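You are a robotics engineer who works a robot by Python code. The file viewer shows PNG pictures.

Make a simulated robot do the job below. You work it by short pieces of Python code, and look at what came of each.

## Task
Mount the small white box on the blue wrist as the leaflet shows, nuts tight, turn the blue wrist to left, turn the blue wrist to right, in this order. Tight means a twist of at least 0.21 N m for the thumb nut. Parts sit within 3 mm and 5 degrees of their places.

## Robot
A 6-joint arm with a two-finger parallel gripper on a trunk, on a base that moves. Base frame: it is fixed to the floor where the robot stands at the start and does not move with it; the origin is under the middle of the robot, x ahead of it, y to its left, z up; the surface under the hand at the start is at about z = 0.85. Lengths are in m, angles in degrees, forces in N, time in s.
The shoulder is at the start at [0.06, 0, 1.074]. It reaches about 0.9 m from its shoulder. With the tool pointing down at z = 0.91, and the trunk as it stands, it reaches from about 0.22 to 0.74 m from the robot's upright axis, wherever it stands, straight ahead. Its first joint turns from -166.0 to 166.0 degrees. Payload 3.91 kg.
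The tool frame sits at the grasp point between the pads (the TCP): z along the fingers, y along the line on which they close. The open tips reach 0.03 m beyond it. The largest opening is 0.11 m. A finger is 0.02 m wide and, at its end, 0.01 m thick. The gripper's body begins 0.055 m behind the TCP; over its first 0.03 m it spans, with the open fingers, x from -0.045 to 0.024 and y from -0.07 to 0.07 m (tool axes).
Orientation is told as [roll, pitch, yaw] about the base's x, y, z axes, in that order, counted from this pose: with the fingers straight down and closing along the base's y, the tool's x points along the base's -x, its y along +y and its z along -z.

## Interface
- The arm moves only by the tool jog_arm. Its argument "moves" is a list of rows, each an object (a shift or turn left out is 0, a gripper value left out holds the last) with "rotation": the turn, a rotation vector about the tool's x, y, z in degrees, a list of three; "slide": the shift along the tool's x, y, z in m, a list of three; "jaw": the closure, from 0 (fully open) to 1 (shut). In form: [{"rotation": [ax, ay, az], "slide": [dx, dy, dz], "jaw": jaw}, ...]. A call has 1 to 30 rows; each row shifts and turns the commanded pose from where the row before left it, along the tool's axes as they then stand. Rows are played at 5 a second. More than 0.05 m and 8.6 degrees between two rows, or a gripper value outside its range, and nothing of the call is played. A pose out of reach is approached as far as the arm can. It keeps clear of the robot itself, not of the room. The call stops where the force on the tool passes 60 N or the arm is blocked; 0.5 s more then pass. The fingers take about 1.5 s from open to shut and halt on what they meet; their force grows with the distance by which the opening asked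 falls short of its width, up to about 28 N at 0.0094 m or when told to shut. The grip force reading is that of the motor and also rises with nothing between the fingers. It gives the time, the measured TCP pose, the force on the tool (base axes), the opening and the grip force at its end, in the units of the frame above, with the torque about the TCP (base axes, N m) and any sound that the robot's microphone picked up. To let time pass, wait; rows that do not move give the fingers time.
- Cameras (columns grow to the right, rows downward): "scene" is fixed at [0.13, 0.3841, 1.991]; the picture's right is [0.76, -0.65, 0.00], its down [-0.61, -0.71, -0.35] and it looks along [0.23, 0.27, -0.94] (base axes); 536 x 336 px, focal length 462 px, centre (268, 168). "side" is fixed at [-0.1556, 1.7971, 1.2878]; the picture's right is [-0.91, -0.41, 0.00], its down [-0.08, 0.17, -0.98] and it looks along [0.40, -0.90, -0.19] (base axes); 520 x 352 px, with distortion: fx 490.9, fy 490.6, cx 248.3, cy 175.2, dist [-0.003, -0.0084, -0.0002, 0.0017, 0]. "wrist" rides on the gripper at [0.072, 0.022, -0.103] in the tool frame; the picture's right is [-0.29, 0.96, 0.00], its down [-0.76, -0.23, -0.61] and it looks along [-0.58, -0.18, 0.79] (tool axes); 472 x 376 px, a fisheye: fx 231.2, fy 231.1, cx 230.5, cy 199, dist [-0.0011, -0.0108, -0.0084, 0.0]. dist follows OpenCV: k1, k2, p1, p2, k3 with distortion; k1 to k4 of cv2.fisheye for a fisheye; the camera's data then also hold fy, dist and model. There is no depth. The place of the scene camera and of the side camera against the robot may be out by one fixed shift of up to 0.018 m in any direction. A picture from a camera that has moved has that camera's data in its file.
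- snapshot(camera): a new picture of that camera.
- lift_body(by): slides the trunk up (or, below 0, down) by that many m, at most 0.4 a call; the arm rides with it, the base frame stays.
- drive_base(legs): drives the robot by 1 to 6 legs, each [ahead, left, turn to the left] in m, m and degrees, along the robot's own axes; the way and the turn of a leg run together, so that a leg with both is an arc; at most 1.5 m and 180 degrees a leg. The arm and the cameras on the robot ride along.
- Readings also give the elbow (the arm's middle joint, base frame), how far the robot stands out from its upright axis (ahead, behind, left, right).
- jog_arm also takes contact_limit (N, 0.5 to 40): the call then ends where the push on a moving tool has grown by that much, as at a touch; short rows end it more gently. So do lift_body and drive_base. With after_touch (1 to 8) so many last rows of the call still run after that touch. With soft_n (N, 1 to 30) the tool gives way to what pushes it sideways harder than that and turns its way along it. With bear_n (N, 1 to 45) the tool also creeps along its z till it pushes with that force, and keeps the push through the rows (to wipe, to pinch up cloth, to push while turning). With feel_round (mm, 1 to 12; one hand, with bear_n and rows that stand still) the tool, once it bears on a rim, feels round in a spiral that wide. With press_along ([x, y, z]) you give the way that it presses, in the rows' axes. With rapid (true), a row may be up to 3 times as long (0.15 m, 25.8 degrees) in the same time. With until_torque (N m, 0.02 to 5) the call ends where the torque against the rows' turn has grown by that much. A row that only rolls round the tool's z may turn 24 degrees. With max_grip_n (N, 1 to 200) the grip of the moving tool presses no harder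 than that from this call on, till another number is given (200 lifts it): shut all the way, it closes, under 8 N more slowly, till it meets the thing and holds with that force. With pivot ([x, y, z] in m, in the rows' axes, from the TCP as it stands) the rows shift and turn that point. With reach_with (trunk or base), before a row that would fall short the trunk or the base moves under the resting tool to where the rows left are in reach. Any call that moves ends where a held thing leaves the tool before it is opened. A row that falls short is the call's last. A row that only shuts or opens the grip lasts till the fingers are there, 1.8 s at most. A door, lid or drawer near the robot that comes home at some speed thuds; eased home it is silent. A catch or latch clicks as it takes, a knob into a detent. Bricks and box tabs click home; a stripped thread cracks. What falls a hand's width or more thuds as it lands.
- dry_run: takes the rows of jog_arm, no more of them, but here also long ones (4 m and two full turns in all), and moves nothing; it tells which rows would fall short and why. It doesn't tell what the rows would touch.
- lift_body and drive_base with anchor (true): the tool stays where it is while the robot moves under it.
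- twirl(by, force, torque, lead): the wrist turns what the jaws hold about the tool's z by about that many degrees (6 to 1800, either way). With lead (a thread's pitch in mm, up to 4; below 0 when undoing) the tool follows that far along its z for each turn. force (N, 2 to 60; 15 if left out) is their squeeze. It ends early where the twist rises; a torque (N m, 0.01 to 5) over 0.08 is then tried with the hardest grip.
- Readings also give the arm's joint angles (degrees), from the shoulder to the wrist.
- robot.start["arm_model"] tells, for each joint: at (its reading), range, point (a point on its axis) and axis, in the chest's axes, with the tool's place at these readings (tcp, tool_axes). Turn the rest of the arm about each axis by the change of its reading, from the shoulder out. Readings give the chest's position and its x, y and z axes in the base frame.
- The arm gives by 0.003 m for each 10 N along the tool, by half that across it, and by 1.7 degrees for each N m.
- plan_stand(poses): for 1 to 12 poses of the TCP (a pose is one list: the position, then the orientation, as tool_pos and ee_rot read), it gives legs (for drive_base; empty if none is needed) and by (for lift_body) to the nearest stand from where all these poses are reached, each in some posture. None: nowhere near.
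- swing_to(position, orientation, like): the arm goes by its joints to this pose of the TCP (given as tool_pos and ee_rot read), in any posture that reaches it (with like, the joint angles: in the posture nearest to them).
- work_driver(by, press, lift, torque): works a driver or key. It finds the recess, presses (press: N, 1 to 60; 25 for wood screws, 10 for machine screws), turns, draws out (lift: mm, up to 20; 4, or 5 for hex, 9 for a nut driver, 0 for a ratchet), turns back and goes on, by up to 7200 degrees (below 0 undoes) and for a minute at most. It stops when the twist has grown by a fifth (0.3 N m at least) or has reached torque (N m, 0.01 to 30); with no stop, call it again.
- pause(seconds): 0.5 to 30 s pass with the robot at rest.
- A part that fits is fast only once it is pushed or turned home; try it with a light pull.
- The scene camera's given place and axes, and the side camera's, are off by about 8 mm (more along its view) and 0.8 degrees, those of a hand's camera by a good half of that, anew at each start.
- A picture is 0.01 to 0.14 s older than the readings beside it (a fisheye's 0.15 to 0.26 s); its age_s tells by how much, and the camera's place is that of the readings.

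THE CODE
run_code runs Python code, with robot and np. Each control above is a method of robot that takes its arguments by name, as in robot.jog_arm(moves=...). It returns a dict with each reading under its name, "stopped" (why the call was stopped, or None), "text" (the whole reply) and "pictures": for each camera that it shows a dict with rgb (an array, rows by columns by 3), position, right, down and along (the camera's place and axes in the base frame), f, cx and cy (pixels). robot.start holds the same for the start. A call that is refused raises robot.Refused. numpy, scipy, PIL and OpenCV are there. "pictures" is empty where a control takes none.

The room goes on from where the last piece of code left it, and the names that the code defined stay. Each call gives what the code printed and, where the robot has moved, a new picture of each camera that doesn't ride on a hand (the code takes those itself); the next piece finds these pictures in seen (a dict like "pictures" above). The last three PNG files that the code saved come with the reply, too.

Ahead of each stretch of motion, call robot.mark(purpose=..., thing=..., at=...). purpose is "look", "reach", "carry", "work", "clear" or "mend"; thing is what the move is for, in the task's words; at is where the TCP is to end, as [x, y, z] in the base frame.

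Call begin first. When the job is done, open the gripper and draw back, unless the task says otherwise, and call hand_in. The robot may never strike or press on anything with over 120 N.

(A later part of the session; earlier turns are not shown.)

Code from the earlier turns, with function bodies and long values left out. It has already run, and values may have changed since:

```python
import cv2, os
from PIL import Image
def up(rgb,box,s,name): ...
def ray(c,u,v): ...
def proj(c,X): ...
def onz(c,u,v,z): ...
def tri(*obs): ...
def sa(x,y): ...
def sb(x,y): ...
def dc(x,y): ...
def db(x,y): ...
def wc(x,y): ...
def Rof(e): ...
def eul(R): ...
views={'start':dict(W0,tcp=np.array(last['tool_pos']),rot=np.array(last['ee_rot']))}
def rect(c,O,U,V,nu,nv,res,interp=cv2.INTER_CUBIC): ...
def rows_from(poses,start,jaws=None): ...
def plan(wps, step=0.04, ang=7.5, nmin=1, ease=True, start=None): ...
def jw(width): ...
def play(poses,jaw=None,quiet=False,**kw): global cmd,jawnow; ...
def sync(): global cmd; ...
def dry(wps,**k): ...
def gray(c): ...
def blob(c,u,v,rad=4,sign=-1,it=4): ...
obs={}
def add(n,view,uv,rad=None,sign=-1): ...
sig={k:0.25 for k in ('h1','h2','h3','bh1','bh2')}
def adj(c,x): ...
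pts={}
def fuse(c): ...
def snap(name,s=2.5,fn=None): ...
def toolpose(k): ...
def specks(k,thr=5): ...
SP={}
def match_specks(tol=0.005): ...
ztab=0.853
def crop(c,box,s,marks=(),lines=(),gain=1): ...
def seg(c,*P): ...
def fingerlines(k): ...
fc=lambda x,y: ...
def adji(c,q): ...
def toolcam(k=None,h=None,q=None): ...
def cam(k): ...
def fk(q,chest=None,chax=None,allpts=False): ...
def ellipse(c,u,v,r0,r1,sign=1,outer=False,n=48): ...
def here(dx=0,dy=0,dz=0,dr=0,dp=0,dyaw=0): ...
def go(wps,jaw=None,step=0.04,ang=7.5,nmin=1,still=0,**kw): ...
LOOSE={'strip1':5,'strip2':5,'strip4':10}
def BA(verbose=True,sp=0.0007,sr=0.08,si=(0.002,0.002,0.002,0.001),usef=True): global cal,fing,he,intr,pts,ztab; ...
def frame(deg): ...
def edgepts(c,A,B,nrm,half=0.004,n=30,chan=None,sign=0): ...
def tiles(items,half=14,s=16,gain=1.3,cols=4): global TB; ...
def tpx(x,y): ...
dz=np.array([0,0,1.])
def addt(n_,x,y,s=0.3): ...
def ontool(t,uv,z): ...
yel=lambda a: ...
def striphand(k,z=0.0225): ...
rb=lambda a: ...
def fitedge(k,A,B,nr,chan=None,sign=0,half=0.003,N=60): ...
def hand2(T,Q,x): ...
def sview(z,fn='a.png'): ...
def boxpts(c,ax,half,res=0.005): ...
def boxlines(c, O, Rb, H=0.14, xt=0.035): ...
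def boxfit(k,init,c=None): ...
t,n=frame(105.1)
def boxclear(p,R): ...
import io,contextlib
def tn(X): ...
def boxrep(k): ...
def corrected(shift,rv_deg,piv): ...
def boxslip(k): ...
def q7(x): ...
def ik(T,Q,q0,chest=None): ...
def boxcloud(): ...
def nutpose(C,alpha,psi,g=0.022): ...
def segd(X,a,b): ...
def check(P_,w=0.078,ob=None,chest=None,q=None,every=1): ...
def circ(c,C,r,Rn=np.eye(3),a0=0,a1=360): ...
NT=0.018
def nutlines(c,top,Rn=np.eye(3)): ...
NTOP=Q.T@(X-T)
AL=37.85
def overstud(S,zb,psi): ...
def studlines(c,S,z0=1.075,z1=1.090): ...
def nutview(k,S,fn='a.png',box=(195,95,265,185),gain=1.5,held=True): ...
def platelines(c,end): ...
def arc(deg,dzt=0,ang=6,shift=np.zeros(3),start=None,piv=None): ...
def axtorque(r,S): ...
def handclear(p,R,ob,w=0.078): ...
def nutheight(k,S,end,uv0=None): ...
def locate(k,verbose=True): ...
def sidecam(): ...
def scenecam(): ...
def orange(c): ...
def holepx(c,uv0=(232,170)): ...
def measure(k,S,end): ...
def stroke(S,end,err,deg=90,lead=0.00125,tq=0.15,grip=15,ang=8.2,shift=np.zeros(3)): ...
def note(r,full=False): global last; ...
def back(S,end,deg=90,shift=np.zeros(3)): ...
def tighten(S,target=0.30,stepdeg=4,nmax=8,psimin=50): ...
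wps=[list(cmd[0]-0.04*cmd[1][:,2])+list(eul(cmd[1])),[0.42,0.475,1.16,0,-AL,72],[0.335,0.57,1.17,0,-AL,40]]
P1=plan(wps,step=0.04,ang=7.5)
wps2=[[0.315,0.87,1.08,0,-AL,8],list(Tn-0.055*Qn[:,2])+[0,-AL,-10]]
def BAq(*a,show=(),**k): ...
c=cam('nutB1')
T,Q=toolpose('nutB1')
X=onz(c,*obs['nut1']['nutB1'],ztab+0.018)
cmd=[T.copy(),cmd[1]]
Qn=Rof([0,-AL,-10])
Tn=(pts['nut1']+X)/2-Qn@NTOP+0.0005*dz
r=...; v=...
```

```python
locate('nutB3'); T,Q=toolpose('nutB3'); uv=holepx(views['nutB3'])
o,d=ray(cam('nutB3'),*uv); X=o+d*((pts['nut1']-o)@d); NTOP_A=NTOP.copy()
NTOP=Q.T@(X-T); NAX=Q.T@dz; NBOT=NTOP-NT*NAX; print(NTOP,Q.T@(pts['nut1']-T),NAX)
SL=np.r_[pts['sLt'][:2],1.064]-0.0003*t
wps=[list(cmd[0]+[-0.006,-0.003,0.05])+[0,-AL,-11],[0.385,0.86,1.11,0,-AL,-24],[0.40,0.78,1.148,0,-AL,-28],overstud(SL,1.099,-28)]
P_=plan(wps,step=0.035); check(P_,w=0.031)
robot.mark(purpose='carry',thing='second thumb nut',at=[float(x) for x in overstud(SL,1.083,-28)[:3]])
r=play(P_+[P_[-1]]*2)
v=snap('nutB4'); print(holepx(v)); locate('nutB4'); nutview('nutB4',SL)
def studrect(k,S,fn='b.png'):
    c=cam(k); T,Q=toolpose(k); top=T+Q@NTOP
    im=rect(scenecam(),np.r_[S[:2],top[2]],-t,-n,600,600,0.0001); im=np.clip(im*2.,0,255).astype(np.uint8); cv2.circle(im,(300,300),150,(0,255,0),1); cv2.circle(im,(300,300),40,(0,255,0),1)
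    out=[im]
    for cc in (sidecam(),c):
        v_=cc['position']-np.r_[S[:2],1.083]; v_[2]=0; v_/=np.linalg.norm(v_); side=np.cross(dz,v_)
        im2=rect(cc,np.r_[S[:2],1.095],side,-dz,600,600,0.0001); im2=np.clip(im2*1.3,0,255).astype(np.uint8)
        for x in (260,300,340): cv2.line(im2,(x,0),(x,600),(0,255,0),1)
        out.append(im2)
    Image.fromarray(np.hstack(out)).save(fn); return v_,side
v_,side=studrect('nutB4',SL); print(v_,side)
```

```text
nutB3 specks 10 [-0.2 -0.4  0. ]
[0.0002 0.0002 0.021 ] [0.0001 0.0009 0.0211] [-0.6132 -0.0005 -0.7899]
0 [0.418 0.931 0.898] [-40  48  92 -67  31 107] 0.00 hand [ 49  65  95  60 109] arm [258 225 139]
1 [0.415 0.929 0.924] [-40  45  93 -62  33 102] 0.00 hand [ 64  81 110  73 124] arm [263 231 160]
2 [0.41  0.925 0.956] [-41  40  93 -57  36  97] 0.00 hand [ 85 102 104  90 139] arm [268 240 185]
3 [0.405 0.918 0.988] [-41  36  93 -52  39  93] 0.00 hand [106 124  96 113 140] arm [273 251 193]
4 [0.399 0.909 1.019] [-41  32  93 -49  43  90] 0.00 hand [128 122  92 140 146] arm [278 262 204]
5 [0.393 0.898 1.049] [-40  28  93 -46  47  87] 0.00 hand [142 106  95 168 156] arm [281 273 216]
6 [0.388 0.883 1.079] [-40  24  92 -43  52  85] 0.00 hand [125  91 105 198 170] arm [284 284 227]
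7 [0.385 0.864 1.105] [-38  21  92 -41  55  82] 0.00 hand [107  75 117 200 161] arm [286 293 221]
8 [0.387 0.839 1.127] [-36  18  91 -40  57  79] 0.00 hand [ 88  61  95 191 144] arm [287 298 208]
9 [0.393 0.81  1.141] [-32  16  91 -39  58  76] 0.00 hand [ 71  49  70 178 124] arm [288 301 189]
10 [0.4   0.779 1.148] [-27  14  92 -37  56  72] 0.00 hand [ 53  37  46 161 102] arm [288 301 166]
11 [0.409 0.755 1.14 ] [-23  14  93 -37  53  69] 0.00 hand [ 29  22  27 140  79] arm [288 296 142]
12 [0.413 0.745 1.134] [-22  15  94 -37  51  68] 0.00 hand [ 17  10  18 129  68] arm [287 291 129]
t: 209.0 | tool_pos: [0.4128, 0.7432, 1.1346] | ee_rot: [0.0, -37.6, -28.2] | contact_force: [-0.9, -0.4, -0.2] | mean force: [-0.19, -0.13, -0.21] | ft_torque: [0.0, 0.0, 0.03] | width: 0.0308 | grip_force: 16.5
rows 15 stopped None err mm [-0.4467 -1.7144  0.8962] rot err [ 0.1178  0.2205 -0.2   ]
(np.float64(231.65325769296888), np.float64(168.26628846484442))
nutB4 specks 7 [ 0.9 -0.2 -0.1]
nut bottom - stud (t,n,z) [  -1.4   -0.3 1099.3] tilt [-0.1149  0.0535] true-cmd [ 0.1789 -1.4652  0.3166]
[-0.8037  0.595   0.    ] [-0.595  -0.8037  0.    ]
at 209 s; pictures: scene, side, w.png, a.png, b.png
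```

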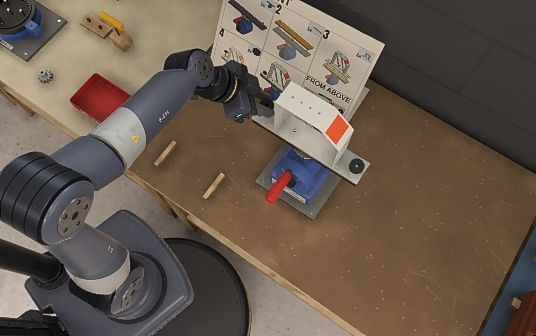

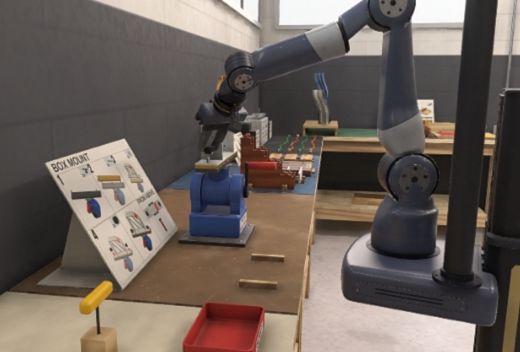

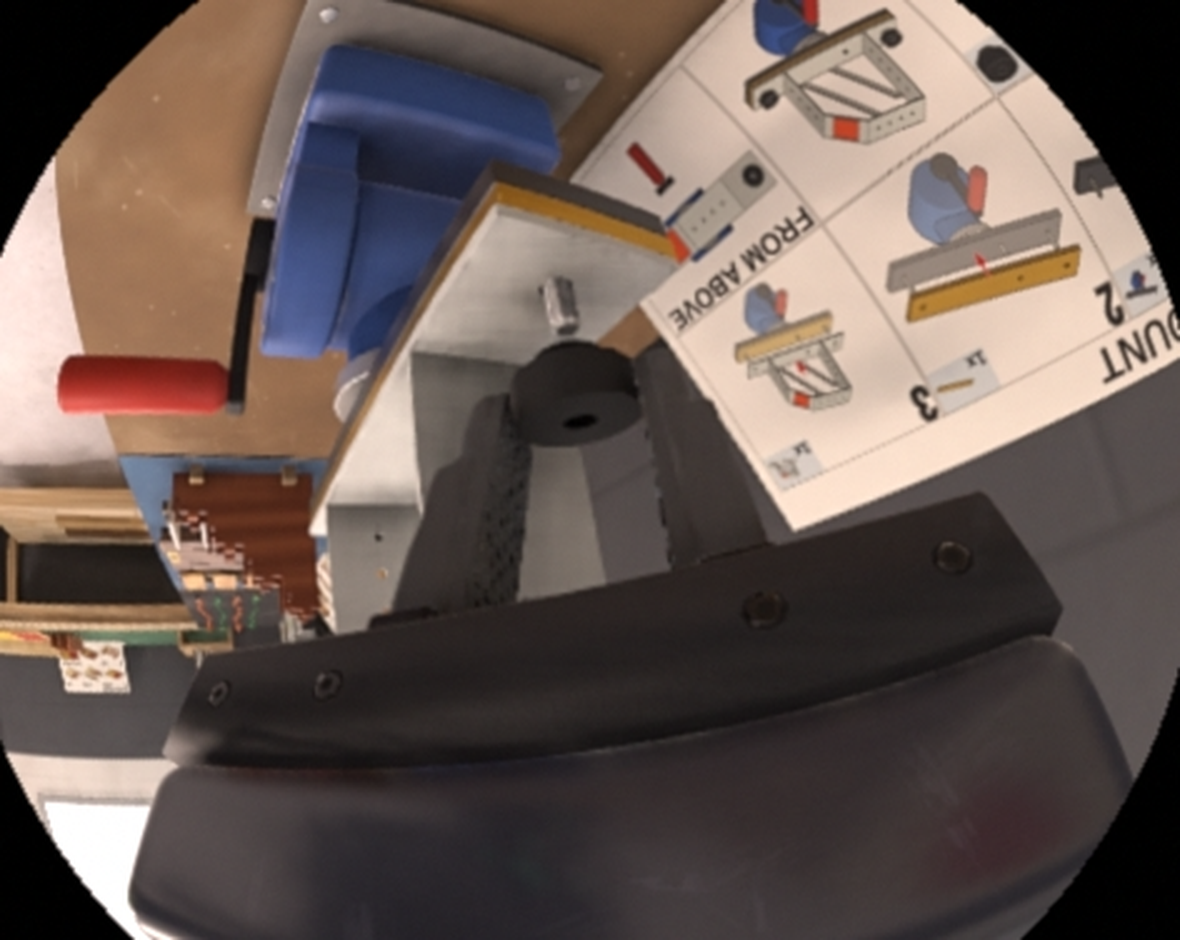

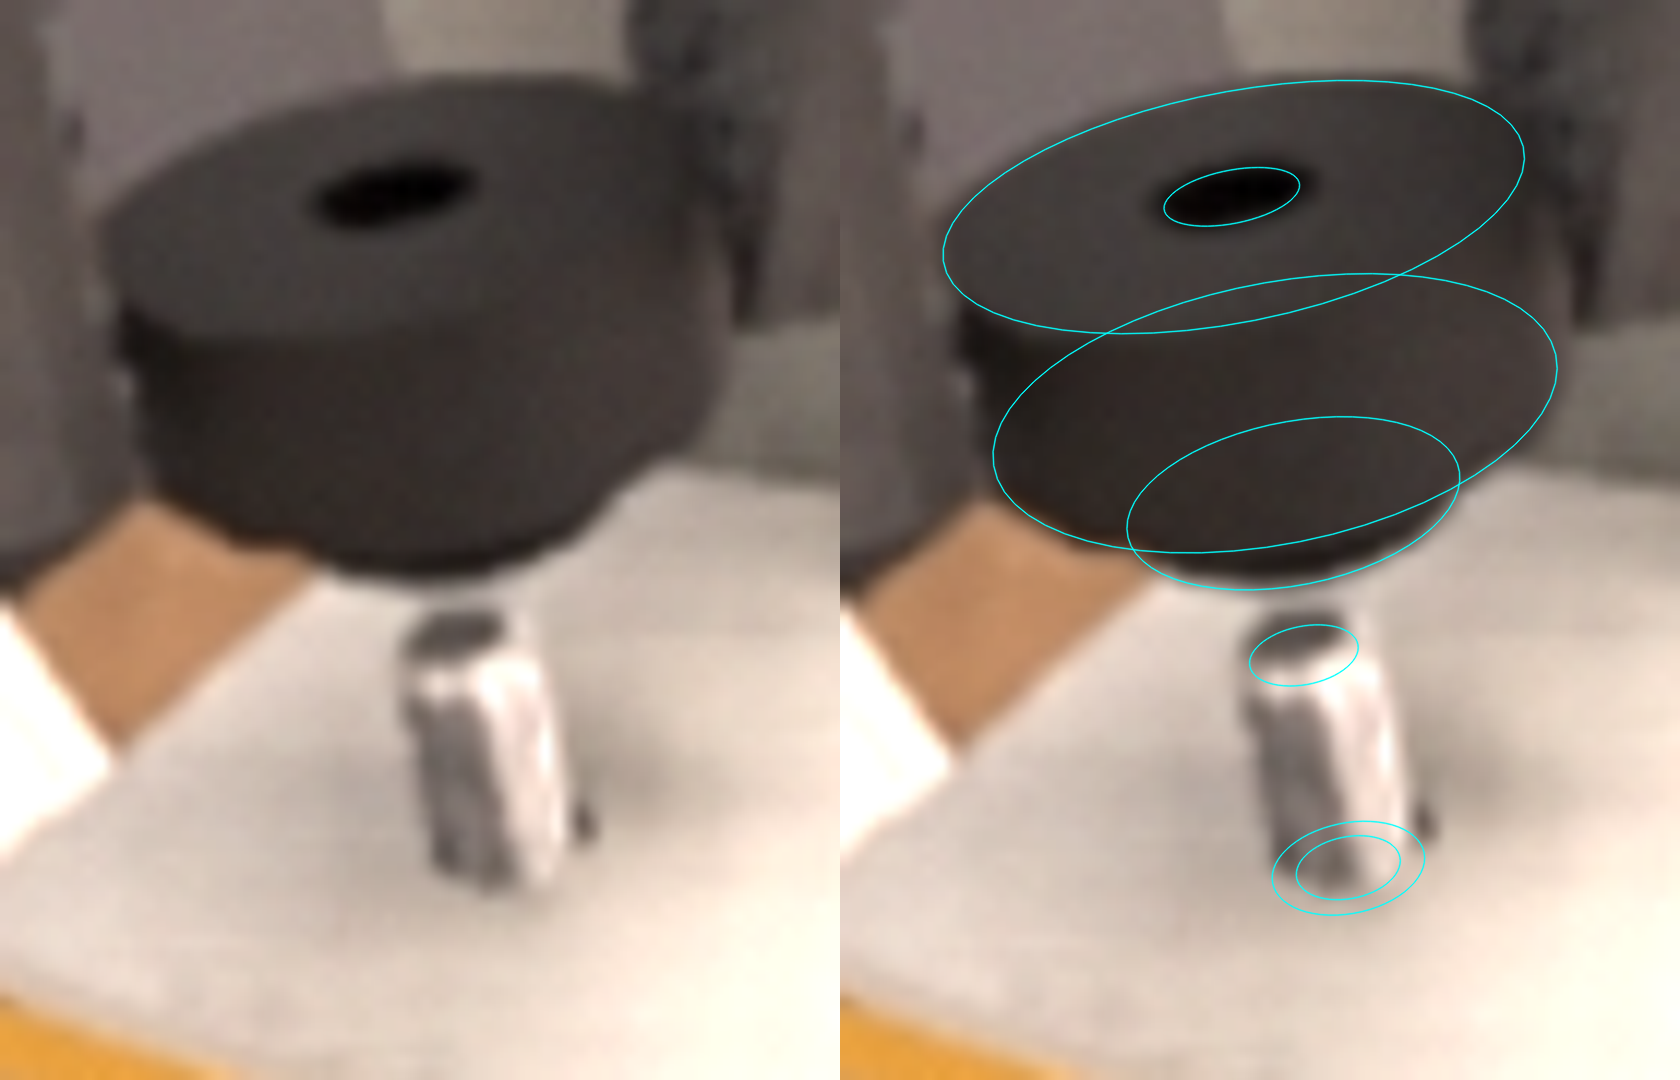

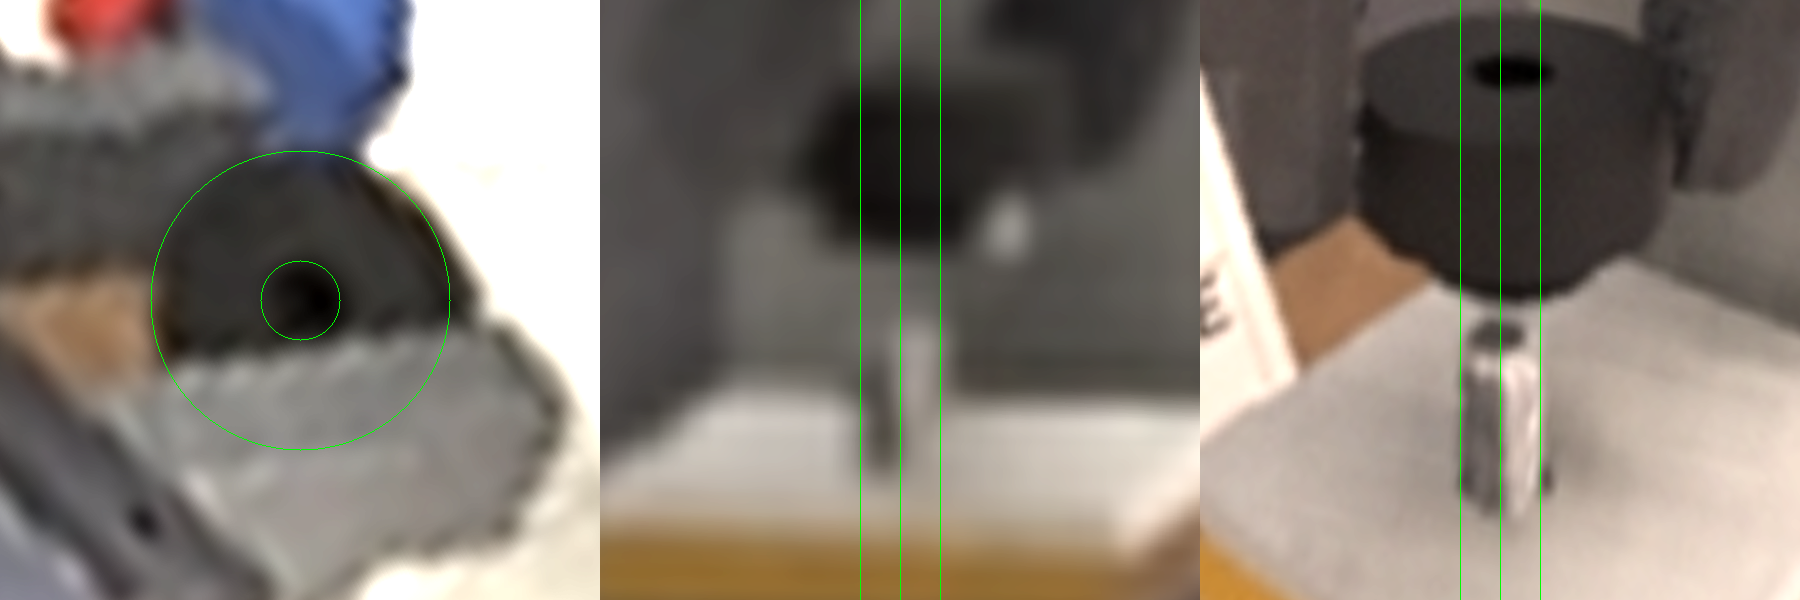

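```python
dd=0.0015*t+0.0003*n
r=go([here(dd[0],dd[1],-0.004),here(dd[0],dd[1],-0.019)],step=0.0018,contact_limit=2.5)
v=snap('nutB5'); print(holepx(v)); locate('nutB5'); nutview('nutB5',SL); measure('nutB5',SL,1)
```

```text
t: 212.1 | tool_pos: [0.4138, 0.7458, 1.1173] | ee_rot: [0.0, -37.6, -28.2] | contact_force: [-0.3, 0.0, -1.7] | ft_torque: [0.01, -0.03, -0.05] | width: 0.0308 | grip_force: 16.1 | stopped in row 13: the force on the tool changed by as much as was asked; the commanded pose now lies on the row's line, as far along as the tool got
rows 13 stopped stopped in row 13: the force on the tool changed by as much as was asked; the commanded pose now lies on the row's line, as far along as the tool got err mm [ 0.6544 -0.6408  2.5962] rot err [ 0.1178  0.2205 -0.2   ]
(np.float64(231.56319365036657), np.float64(168.18739490145958))
nutB5 specks 10 [ 0.4 -0.8  0.1]
nut bottom - stud (t,n,z) [   0.     0.7 1082.1] tilt [-0.0904  0.0908] true-cmd [ 0.2611 -0.7751 -0.4409]
   nutB5 hole px [231.6 168.2] nut top over strip 26.52 mm, edge off 1.1, nut-hand [-0.5  0.2  0.2], orange [-50.2  -0.5]
at 212 s; pictures: scene, side, w.png, a.png
```

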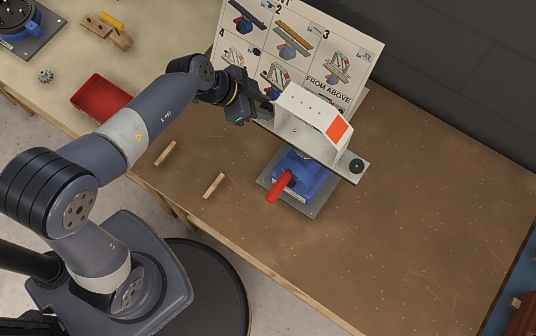

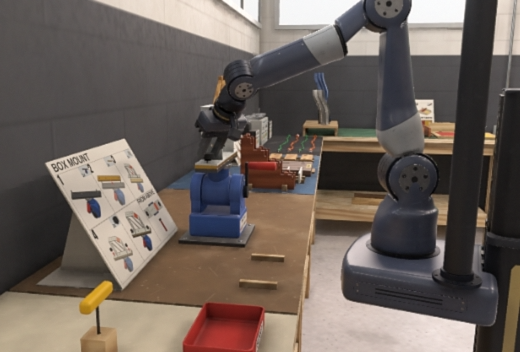

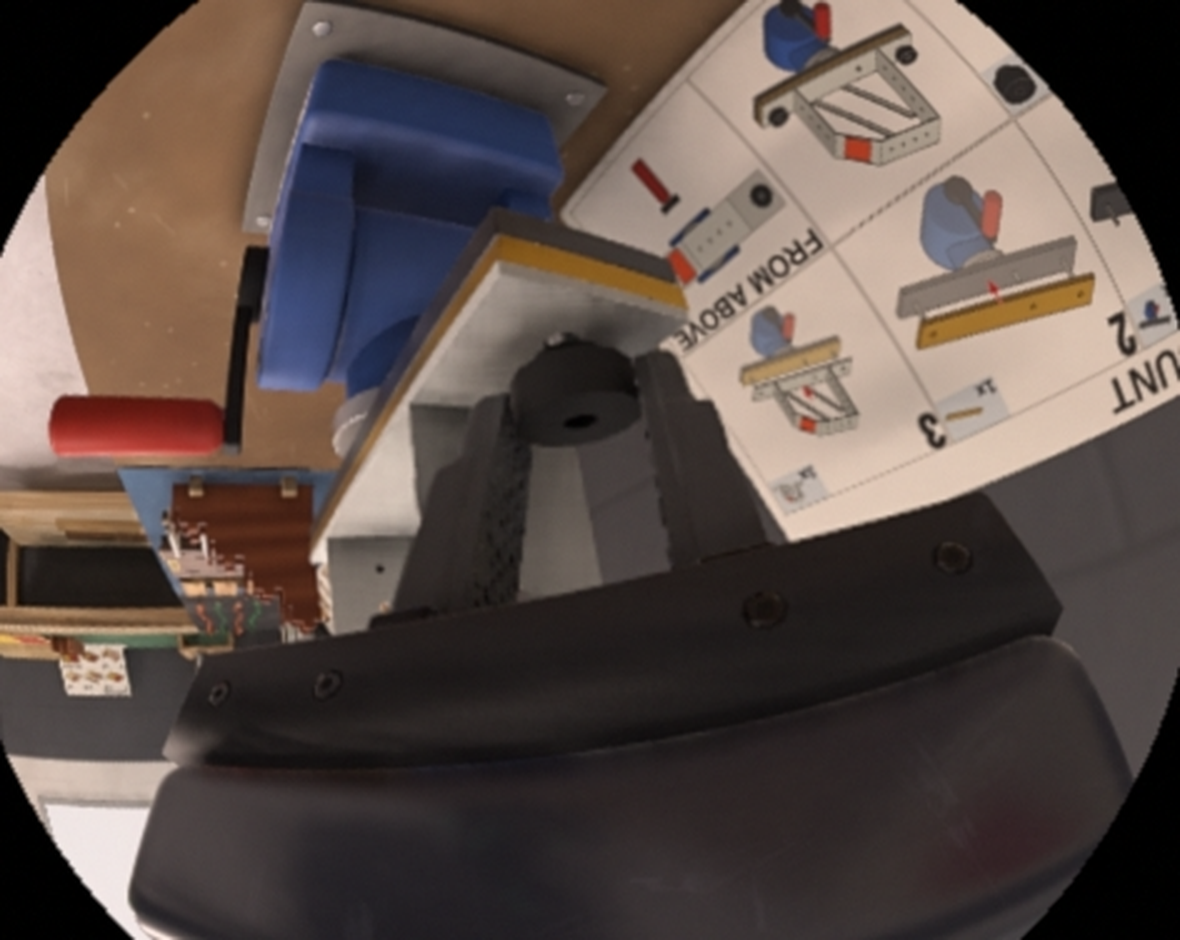

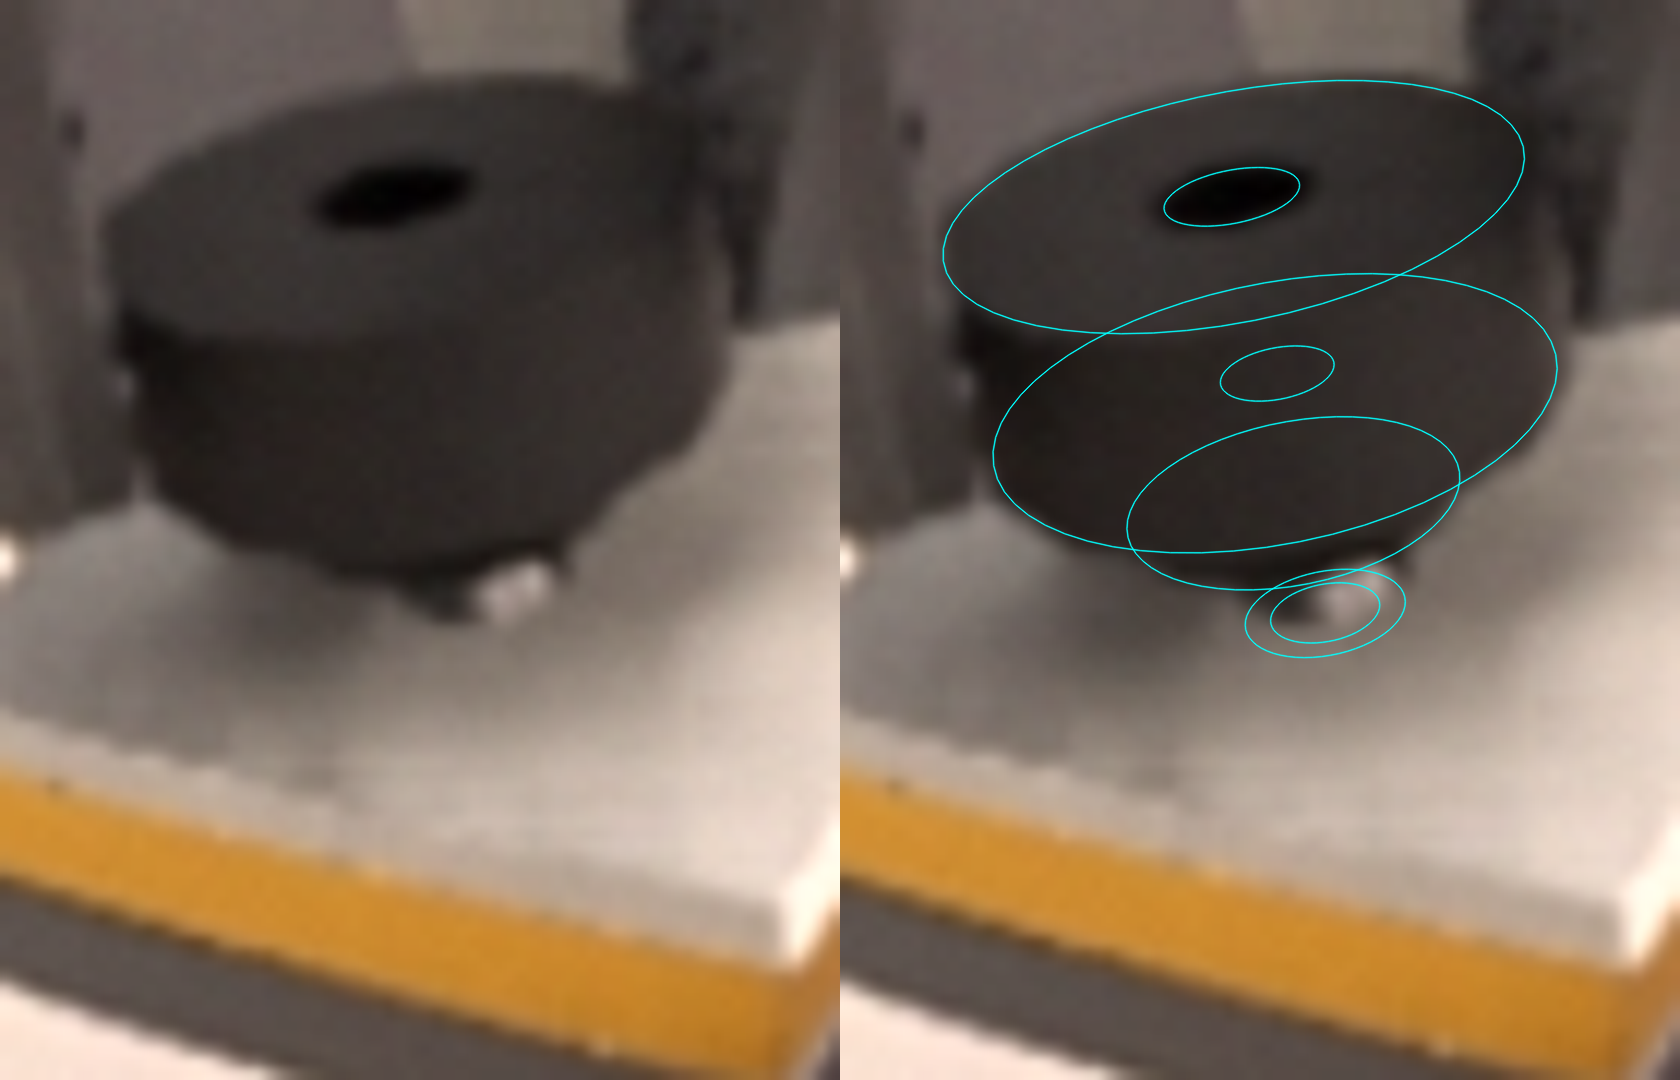

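```python
robot.mark(purpose='work',thing='second thumb nut',at=[float(x) for x in overstud(SL,1.077,-75)[:3]])
s0=(cmd[0]-0.0008*dz+0.0004*side,cmd[1])
P_=[s0]+arc(-121-eul(cmd[1])[2],-0.0003,start=s0,ang=6.5)
r=play(P_,contact_limit=14); print('axis torque',axtorque(r,SL))
if not r['stopped']:
    r,k,err,h=back(SL,1,deg=-25-eul(cmd[1])[2])
    for i in range(2):
        if r['stopped'] or np.linalg.norm(err)>0.004: break
        r=stroke(SL,1,0.6*err,deg=96,grip=10)
        if r['stopped'] or axtorque(r,SL)>0.11: break
        r,k,err,h=back(SL,1,deg=-25-eul(cmd[1])[2])
    nutview(k,SL)
```

```text
t: 215.9 | tool_pos: [0.4312, 0.7515, 1.1168] | ee_rot: [0.1, -37.8, -120.6] | contact_force: [0.6, -2.4, -1.2] | ft_torque: [-0.06, 0.01, 0.04] | width: 0.0308 | grip_force: 16.4
rows 17 stopped None err mm [0.0207 0.8368 0.6   ] rot err [-0.2123  0.0344  0.4612]
axis torque 0.018316898458314756
t: 219.4 | tool_pos: [0.4146, 0.7467, 1.1167] | ee_rot: [-0.2, -37.9, -24.7] | contact_force: [-0.2, 0.5, -0.6] | ft_torque: [0.01, 0.02, 0.0] | width: 0.0399 | grip_force: 0.0
rows 15 stopped None err mm [1.344 1.86  0.5  ] rot err [-0.2696 -0.2058  0.1776]
   tmp16 hole px [231.6 168.6] nut top over strip 26.45 mm, edge off 0.6, nut-hand [ 0.2 -0.4  0.1], orange [-49.8  -0.4]
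t: 223.2 | tool_pos: [0.4312, 0.7508, 1.117] | ee_rot: [0.3, -37.8, -121.0] | contact_force: [-1.4, 0.8, 1.5] | ft_torque: [0.03, 0.15, 0.02] | width: 0.031 | grip_force: 8.0
rows 15 stopped None err mm [-0.1258  0.3835  1.0744] rot err [-0.2937 -0.1005  0.1835]
   axis torque 0.041
t: 226.7 | tool_pos: [0.4136, 0.7455, 1.116] | ee_rot: [-0.3, -38.0, -24.6] | contact_force: [0.0, 0.2, -0.3] | ft_torque: [0.0, 0.02, 0.02] | width: 0.0397 | grip_force: 0.1
rows 15 stopped None err mm [0.1975 0.9067 0.0744] rot err [-0.383  -0.2637  0.2161]
   tmp17 hole px [232.6 166.8] nut top over strip 26.04 mm, edge off -0.3, nut-hand [ 0.7  0.3 -0.9], orange [-49.7  -0.4]
t: 230.7 | tool_pos: [0.4317, 0.7522, 1.1153] | ee_rot: [0.2, -37.6, -121.0] | contact_force: [-1.7, 1.0, 1.6] | ft_torque: [0.06, 0.12, 0.03] | width: 0.0294 | grip_force: 8.3
rows 15 stopped None err mm [-0.0435  1.594   0.2632] rot err [-0.0816 -0.1358  0.122 ]
   axis torque 0.055
t: 234.6 | tool_pos: [0.4135, 0.7455, 1.1138] | ee_rot: [-0.1, -38.1, -24.9] | contact_force: [0.4, -0.5, 0.0] | ft_torque: [-0.02, 0.01, -0.01] | width: 0.0396 | grip_force: 0.0
rows 15 stopped None err mm [-0.3202  0.7172 -1.2368] rot err [-0.2825 -0.42    0.0386]
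   tmp18 hole px [230.7 168.4] nut top over strip 25.80 mm, edge off -1.2, nut-hand [-0.2 -0.7 -0. ], orange [-49.7  -0.4]
nut bottom - stud (t,n,z) [   1.1    0.9 1079.4] tilt [ 0.2112 -0.2108] true-cmd [-0.3293  0.9259 -0.9521]
at 235 s; pictures: scene, side, w.png, a.png
```

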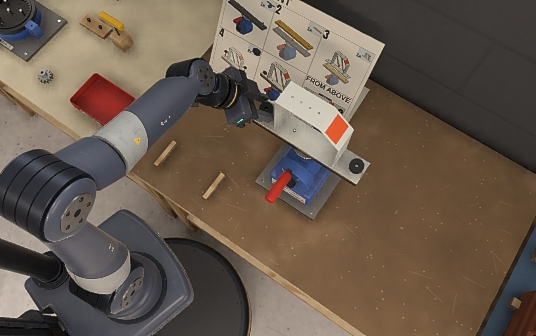

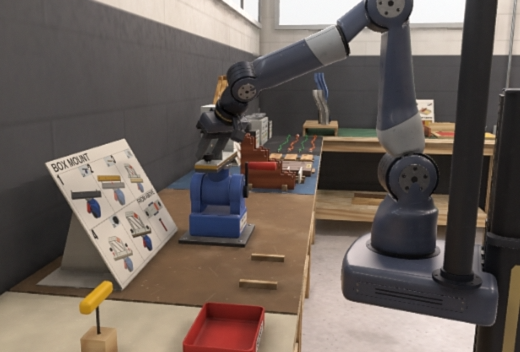

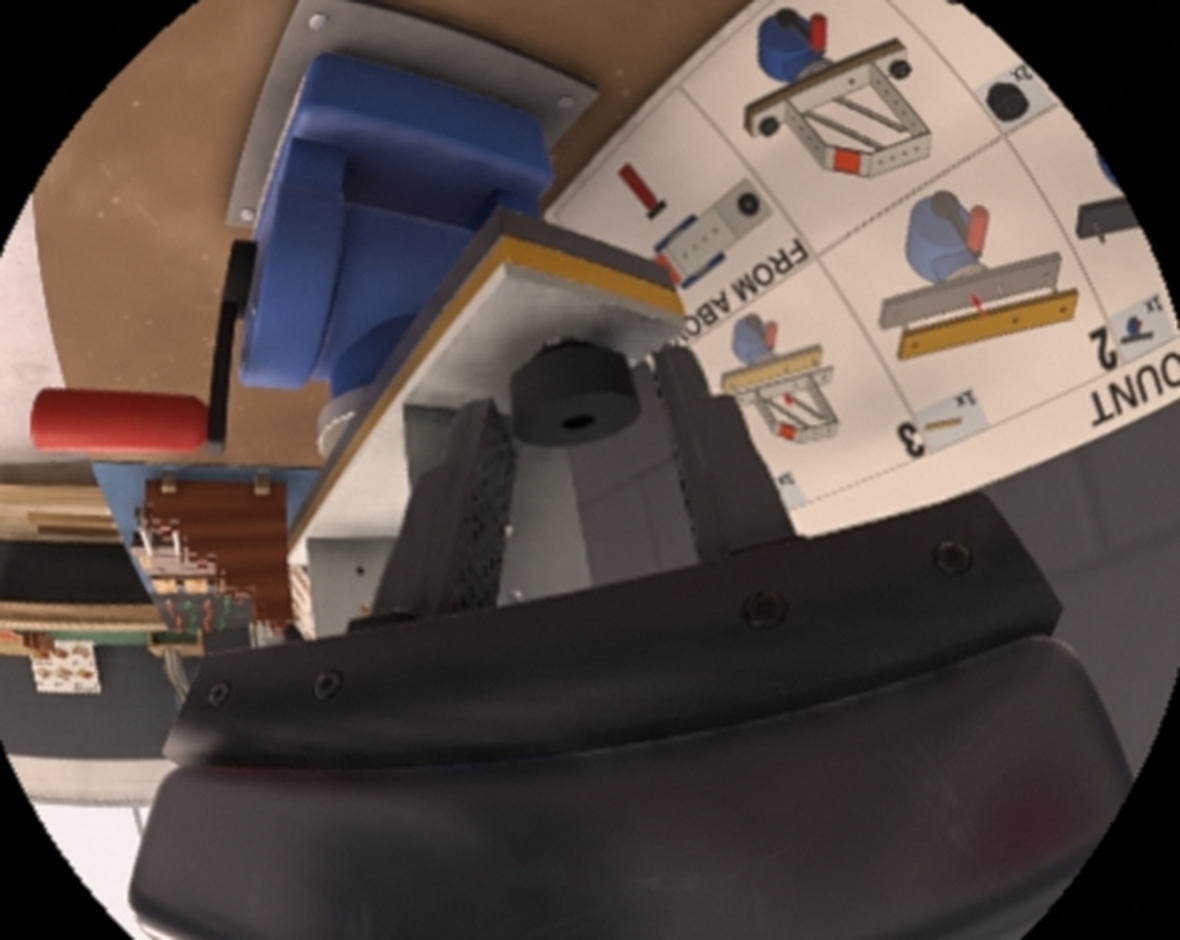

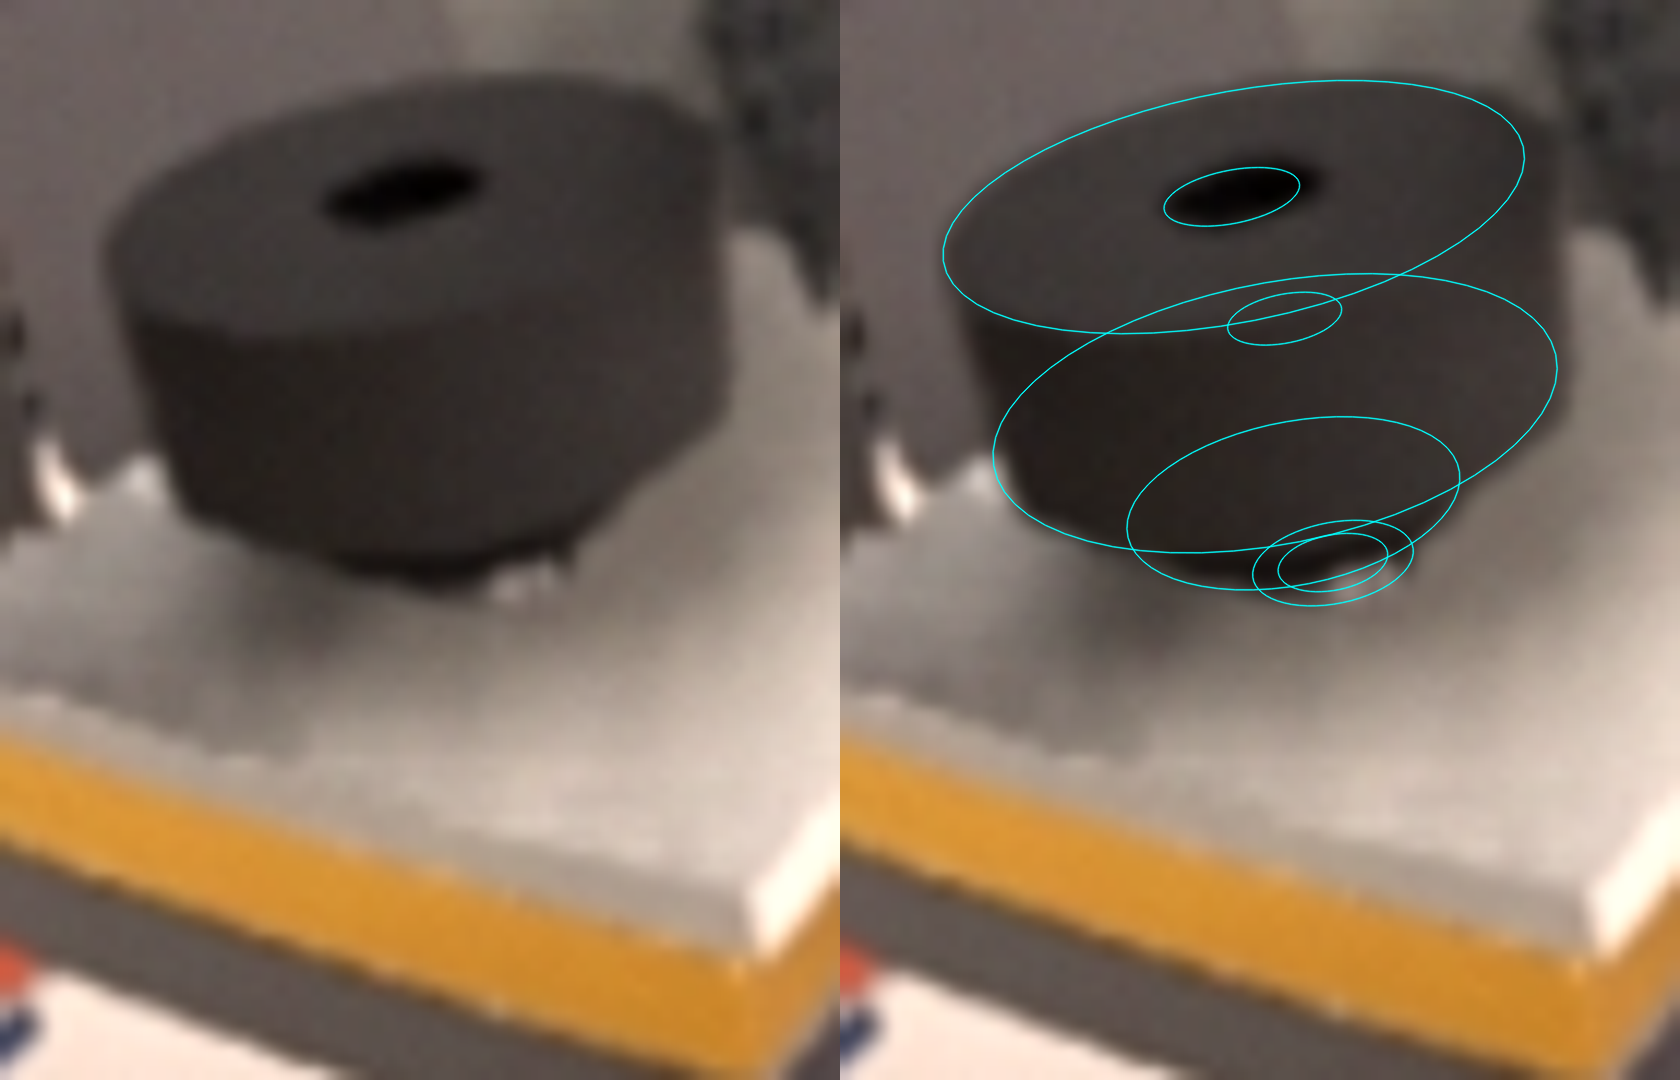

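```python
for i in range(13):
    if r['stopped'] or np.linalg.norm(err)>0.004: break
    r=stroke(SL,1,0.6*err,deg=96,grip=10)
    if r['stopped'] or axtorque(r,SL)>0.11: break
    r,k,err,h=back(SL,1,deg=-25-eul(cmd[1])[2])
v=snap('nutB6'); SP['nutB6']=[]; measure('nutB6',SL,1); nutview('nutB6',SL)
```

```text
0.17, 0.03] | width: 0.0293 | grip_force: 8.5
rows 15 stopped None err mm [-1.3233  1.0682 -0.4718] rot err [-0.3794 -0.0485  0.0837]
   axis torque 0.061
t: 250.1 | tool_pos: [0.4135, 0.7455, 1.1156] | ee_rot: [-0.1, -38.2, -24.4] | contact_force: [-0.3, -0.4, 0.0] | ft_torque: [0.0, -0.01, -0.04] | width: 0.0406 | grip_force: 0.0
rows 15 stopped None err mm [-0.4     0.5914  0.1282] rot err [-0.3224 -0.5121  0.5386]
   tmp20 hole px [232.7 168.9] nut top over strip 25.41 mm, edge off 1.1, nut-hand [0.3 0.3 0.6], orange [-49.7  -0.4]
t: 254.0 | tool_pos: [0.4315, 0.7524, 1.1145] | ee_rot: [0.1, -38.0, -120.9] | contact_force: [-4.4, -0.2, 1.6] | ft_torque: [-0.02, 0.21, -0.05] | width: 0.0294 | grip_force: 8.4
rows 15 stopped None err mm [-0.497   1.4698 -0.9946] rot err [-0.3837  0.138   0.1613]
   axis torque -0.002
t: 257.8 | tool_pos: [0.4148, 0.7453, 1.1142] | ee_rot: [-0.2, -38.2, -24.6] | contact_force: [-0.1, 0.1, -0.3] | ft_torque: [-0.01, 0.01, 0.0] | width: 0.0404 | grip_force: 0.0
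rows 15 stopped None err mm [ 0.7263  0.193  -1.2946] rot err [-0.3949 -0.4785  0.2771]
   tmp21 hole px [232.3 169.5] nut top over strip 24.69 mm, edge off 1.4, nut-hand [-0.5  0.5  1.2], orange [-49.7  -0.4]
t: 262.0 | tool_pos: [0.4324, 0.7507, 1.1147] | ee_rot: [-0.2, -37.6, -120.9] | contact_force: [-2.5, -1.2, 1.5] | ft_torque: [-0.07, 0.02, -0.02] | width: 0.0292 | grip_force: 8.0
rows 15 stopped None err mm [ 0.7175 -0.5384 -1.2098] rot err [ 0.0815  0.1359 -0.022 ]
   axis torque -0.000
t: 265.4 | tool_pos: [0.4146, 0.7454, 1.1156] | ee_rot: [-0.3, -38.1, -24.5] | contact_force: [-0.3, -0.3, -0.2] | ft_torque: [0.0, 0.0, 0.0] | width: 0.0404 | grip_force: 0.0
rows 15 stopped None err mm [ 0.8408 -0.0152 -0.3098] rot err [-0.4245 -0.3549  0.3159]
   tmp22 hole px [232.7 168.3] nut top over strip 24.57 mm, edge off 1.6, nut-hand [-0.5  0.9  0.6], orange [-49.7  -0.5]
t: 269.3 | tool_pos: [0.4318, 0.7517, 1.115] | ee_rot: [-0.1, -37.8, -120.7] | contact_force: [-2.2, 0.6, 2.0] | ft_torque: [-0.1, 0.05, -0.06] | width: 0.0293 | grip_force: 8.6
rows 15 stopped None err mm [ 0.3933 -0.0727 -0.92  ] rot err [-0.1311  0.1705  0.2388]
   axis torque -0.032
t: 272.9 | tool_pos: [0.414, 0.747, 1.1152] | ee_rot: [-0.1, -38.0, -24.7] | contact_force: [-0.3, 0.4, -0.4] | ft_torque: [0.01, -0.01, 0.0] | width: 0.0402 | grip_force: 0.1
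rows 15 stopped None err mm [ 0.5166  1.0505 -0.72  ] rot err [-0.2398 -0.3298  0.2387]
   tmp23 hole px [231.  167.4] nut top over strip 24.16 mm, edge off -0.0, nut-hand [ 0.4 -0.7 -0.8], orange [-49.7  -0.4]
t: 276.6 | tool_pos: [0.4327, 0.7516, 1.1131] | ee_rot: [-0.2, -37.8, -120.9] | contact_force: [-3.2, 1.6, -0.4] | ft_torque: [-0.02, -0.02, -0.04] | width: 0.0292 | grip_force: 7.9
rows 15 stopped None err mm [ 1.0776  0.2766 -1.9819] rot err [-0.0901  0.2386 -0.0223]
   axis torque 0.005
t: 280.5 | tool_pos: [0.4143, 0.7459, 1.1156] | ee_rot: [-0.2, -38.2, -24.4] | contact_force: [0.6, 0.4, -0.1] | ft_torque: [-0.03, 0.02, 0.04] | width: 0.0402 | grip_force: 0.1
rows 15 stopped None err mm [0.6009 0.3998 0.5181] rot err [-0.3941 -0.4792  0.4771]
   tmp24 hole px [231.8 169.1] nut top over strip 23.98 mm, edge off 2.0, nut-hand [ 0.4 -0.4  0.4], orange [-49.9  -0.4]
t: 284.8 | tool_pos: [0.4314, 0.7515, 1.1146] | ee_rot: [0.0, -38.1, -120.9] | contact_force: [-5.3, 2.8, 0.0] | ft_torque: [-0.01, 0.07, -0.09] | width: 0.0294 | grip_force: 8.8
rows 15 stopped None err mm [-0.4575  0.4429 -0.4072] rot err [-0.4288  0.2571  0.1   ]
   axis torque -0.013
t: 288.8 | tool_pos: [0.414, 0.7452, 1.114] | ee_rot: [-0.1, -37.8, -24.8] | contact_force: [-0.2, -0.1, 0.2] | ft_torque: [-0.01, -0.03, -0.01] | width: 0.0405 | grip_force: 0.0
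rows 15 stopped None err mm [ 0.0658 -0.0339 -1.0072] rot err [-0.156  -0.1481  0.1388]
   tmp25 hole px [232.4 167.6] nut top over strip 23.87 mm, edge off 0.4, nut-hand [ 0.9 -0.1 -0.6], orange [-50.   -0.5]
t: 293.0 | tool_pos: [0.4319, 0.7495, 1.113] | ee_rot: [0.0, -38.0, -120.6] | contact_force: [-7.8, -1.9, -0.1] | ft_torque: [-0.01, 0.09, -0.08] | width: 0.0296 | grip_force: 8.6
rows 15 stopped None err mm [-0.5266 -1.4906 -1.3208] rot err [-0.3436  0.2048  0.4   ]
   axis torque -0.005
t: 297.4 | tool_pos: [0.4153, 0.7461, 1.113] | ee_rot: [-0.3, -38.0, -24.7] | contact_force: [0.3, 0.2, -0.2] | ft_torque: [0.02, -0.01, -0.01] | width: 0.0404 | grip_force: 0.0
rows 15 stopped None err mm [ 0.7967  0.9326 -1.3208] rot err [-0.3832 -0.2633  0.1161]
   tmp26 hole px [231.6 168.6] nut top over strip 23.28 mm, edge off 0.3, nut-hand [-0.9  0.4  0.7], orange [-50.1  -0.5]
t: 301.6 | tool_pos: [0.4332, 0.7509, 1.1124] | ee_rot: [0.2, -37.9, -121.0] | contact_force: [-2.9, -1.3, -0.1] | ft_torque: [0.02, 0.21, 0.0] | width: 0.0293 | grip_force: 8.3
rows 15 stopped None err mm [ 1.324  -0.3389 -2.0067] rot err [-0.3386  0.019   0.1224]
   axis torque 0.024
t: 305.2 | tool_pos: [0.4145, 0.7433, 1.1144] | ee_rot: [-0.2, -38.2, -24.6] | contact_force: [-0.7, 0.1, 0.0] | ft_torque: [-0.01, -0.01, -0.02] | width: 0.04 | grip_force: 0.0
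rows 15 stopped None err mm [ 0.5473 -2.1157 -0.0067] rot err [-0.3949 -0.4785  0.2771]
   tmp27 hole px [232.7 166.5] nut top over strip 23.05 mm, edge off 1.4, nut-hand [-0.8  1.4 -0.3], orange [-50.1  -0.5]
t: 309.4 | tool_pos: [0.4321, 0.7511, 1.1126] | ee_rot: [0.1, -38.0, -121.1] | contact_force: [-3.2, 0.9, 1.0] | ft_torque: [0.09, 0.1, -0.01] | width: 0.0292 | grip_force: 8.4
rows 15 stopped None err mm [ 0.7177 -0.9944 -1.281 ] rot err [-0.3834  0.1386 -0.0387]
   axis torque 0.031
t: 313.0 | tool_pos: [0.414, 0.746, 1.1133] | ee_rot: [0.0, -38.0, -24.6] | contact_force: [0.0, 0.7, -0.1] | ft_torque: [-0.02, 0.01, 0.0] | width: 0.0401 | grip_force: 0.0
rows 15 stopped None err mm [ 0.541  -0.2712 -0.581 ] rot err [-0.1678 -0.3631  0.4   ]
   tmp28 hole px [231.1 168.1] nut top over strip 22.45 mm, edge off 1.5, nut-hand [-0.2 -0.4 -0.1], orange [-50.2  -0.5]
t: 317.2 | tool_pos: [0.4311, 0.7502, 1.112] | ee_rot: [0.0, -37.7, -121.0] | contact_force: [-2.1, -0.1, 0.9] | ft_torque: [-0.07, 0.06, 0.0] | width: 0.0293 | grip_force: 8.2
rows 15 stopped None err mm [-0.1632 -1.6748 -1.4994] rot err [-0.0857  0.0515  0.    ]
   axis torque 0.022
t: 320.6 | tool_pos: [0.4142, 0.7436, 1.1125] | ee_rot: [0.1, -38.2, -24.6] | contact_force: [0.0, 0.0, -0.5] | ft_torque: [0.01, 0.0, 0.01] | width: 0.0406 | grip_force: 0.1
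rows 15 stopped None err mm [ 0.8601 -2.4516 -0.9994] rot err [-0.18   -0.5778  0.4614]
   tmp29 hole px [233.2 169.3] nut top over strip 22.10 mm, edge off 2.0, nut-hand [-0.2  0.9  1.3], orange [-50.2  -0.5]
t: 324.8 | tool_pos: [0.4317, 0.7506, 1.112] | ee_rot: [0.2, -37.7, -120.8] | contact_force: [-2.0, -0.6, 0.6] | ft_torque: [-0.12, 0.02, 0.01] | width: 0.0294 | grip_force: 7.8
rows 15 stopped None err mm [ 0.5691 -1.8263 -1.9181] rot err [-0.1671 -0.0845  0.3222]
   axis torque 0.028
t: 328.4 | tool_pos: [0.4135, 0.7441, 1.1116] | ee_rot: [0.1, -38.3, -24.7] | contact_force: [0.4, 0.2, 0.8] | ft_torque: [0.0, 0.03, 0.0] | width: 0.0403 | grip_force: 0.0
rows 15 stopped None err mm [ 0.2924 -2.5031 -2.3181] rot err [-0.2226 -0.6683  0.3615]
   tmp30 hole px [230.2 168.2] nut top over strip 21.96 mm, edge off 0.0, nut-hand [-1.  -0.5  0.1], orange [-50.1  -0.5]
t: 332.9 | tool_pos: [0.4318, 0.751, 1.1114] | ee_rot: [0.2, -37.9, -118.1] | contact_force: [0.9, 1.4, -0.2] | ft_torque: [0.1, -0.04, -0.01] | width: 0.0294 | grip_force: 8.0 | stopped in row 15: the torque grew by the amount asked; the commanded pose is now the measured one
rows 15 stopped stopped in row 15: the torque grew by the amount asked; the commanded pose is now the measured one err mm [ 1.2776 -1.1051 -2.2415] rot err [-0.339   0.0104  3.0224]
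   axis torque -0.012
   nutB6 hole px [232.  168.8] nut top over strip 22.10 mm, edge off 0.0, nut-hand [-1.1 -1.5 -0.3], orange [-50.2  -0.5]
nut bottom - stud (t,n,z) [   1.1    1.4 1077.2] tilt [ 0.2182 -0.0695] true-cmd [-0.3578  0.9927  0.4638]
at 333 s; pictures: scene, side, w.png, a.png
```

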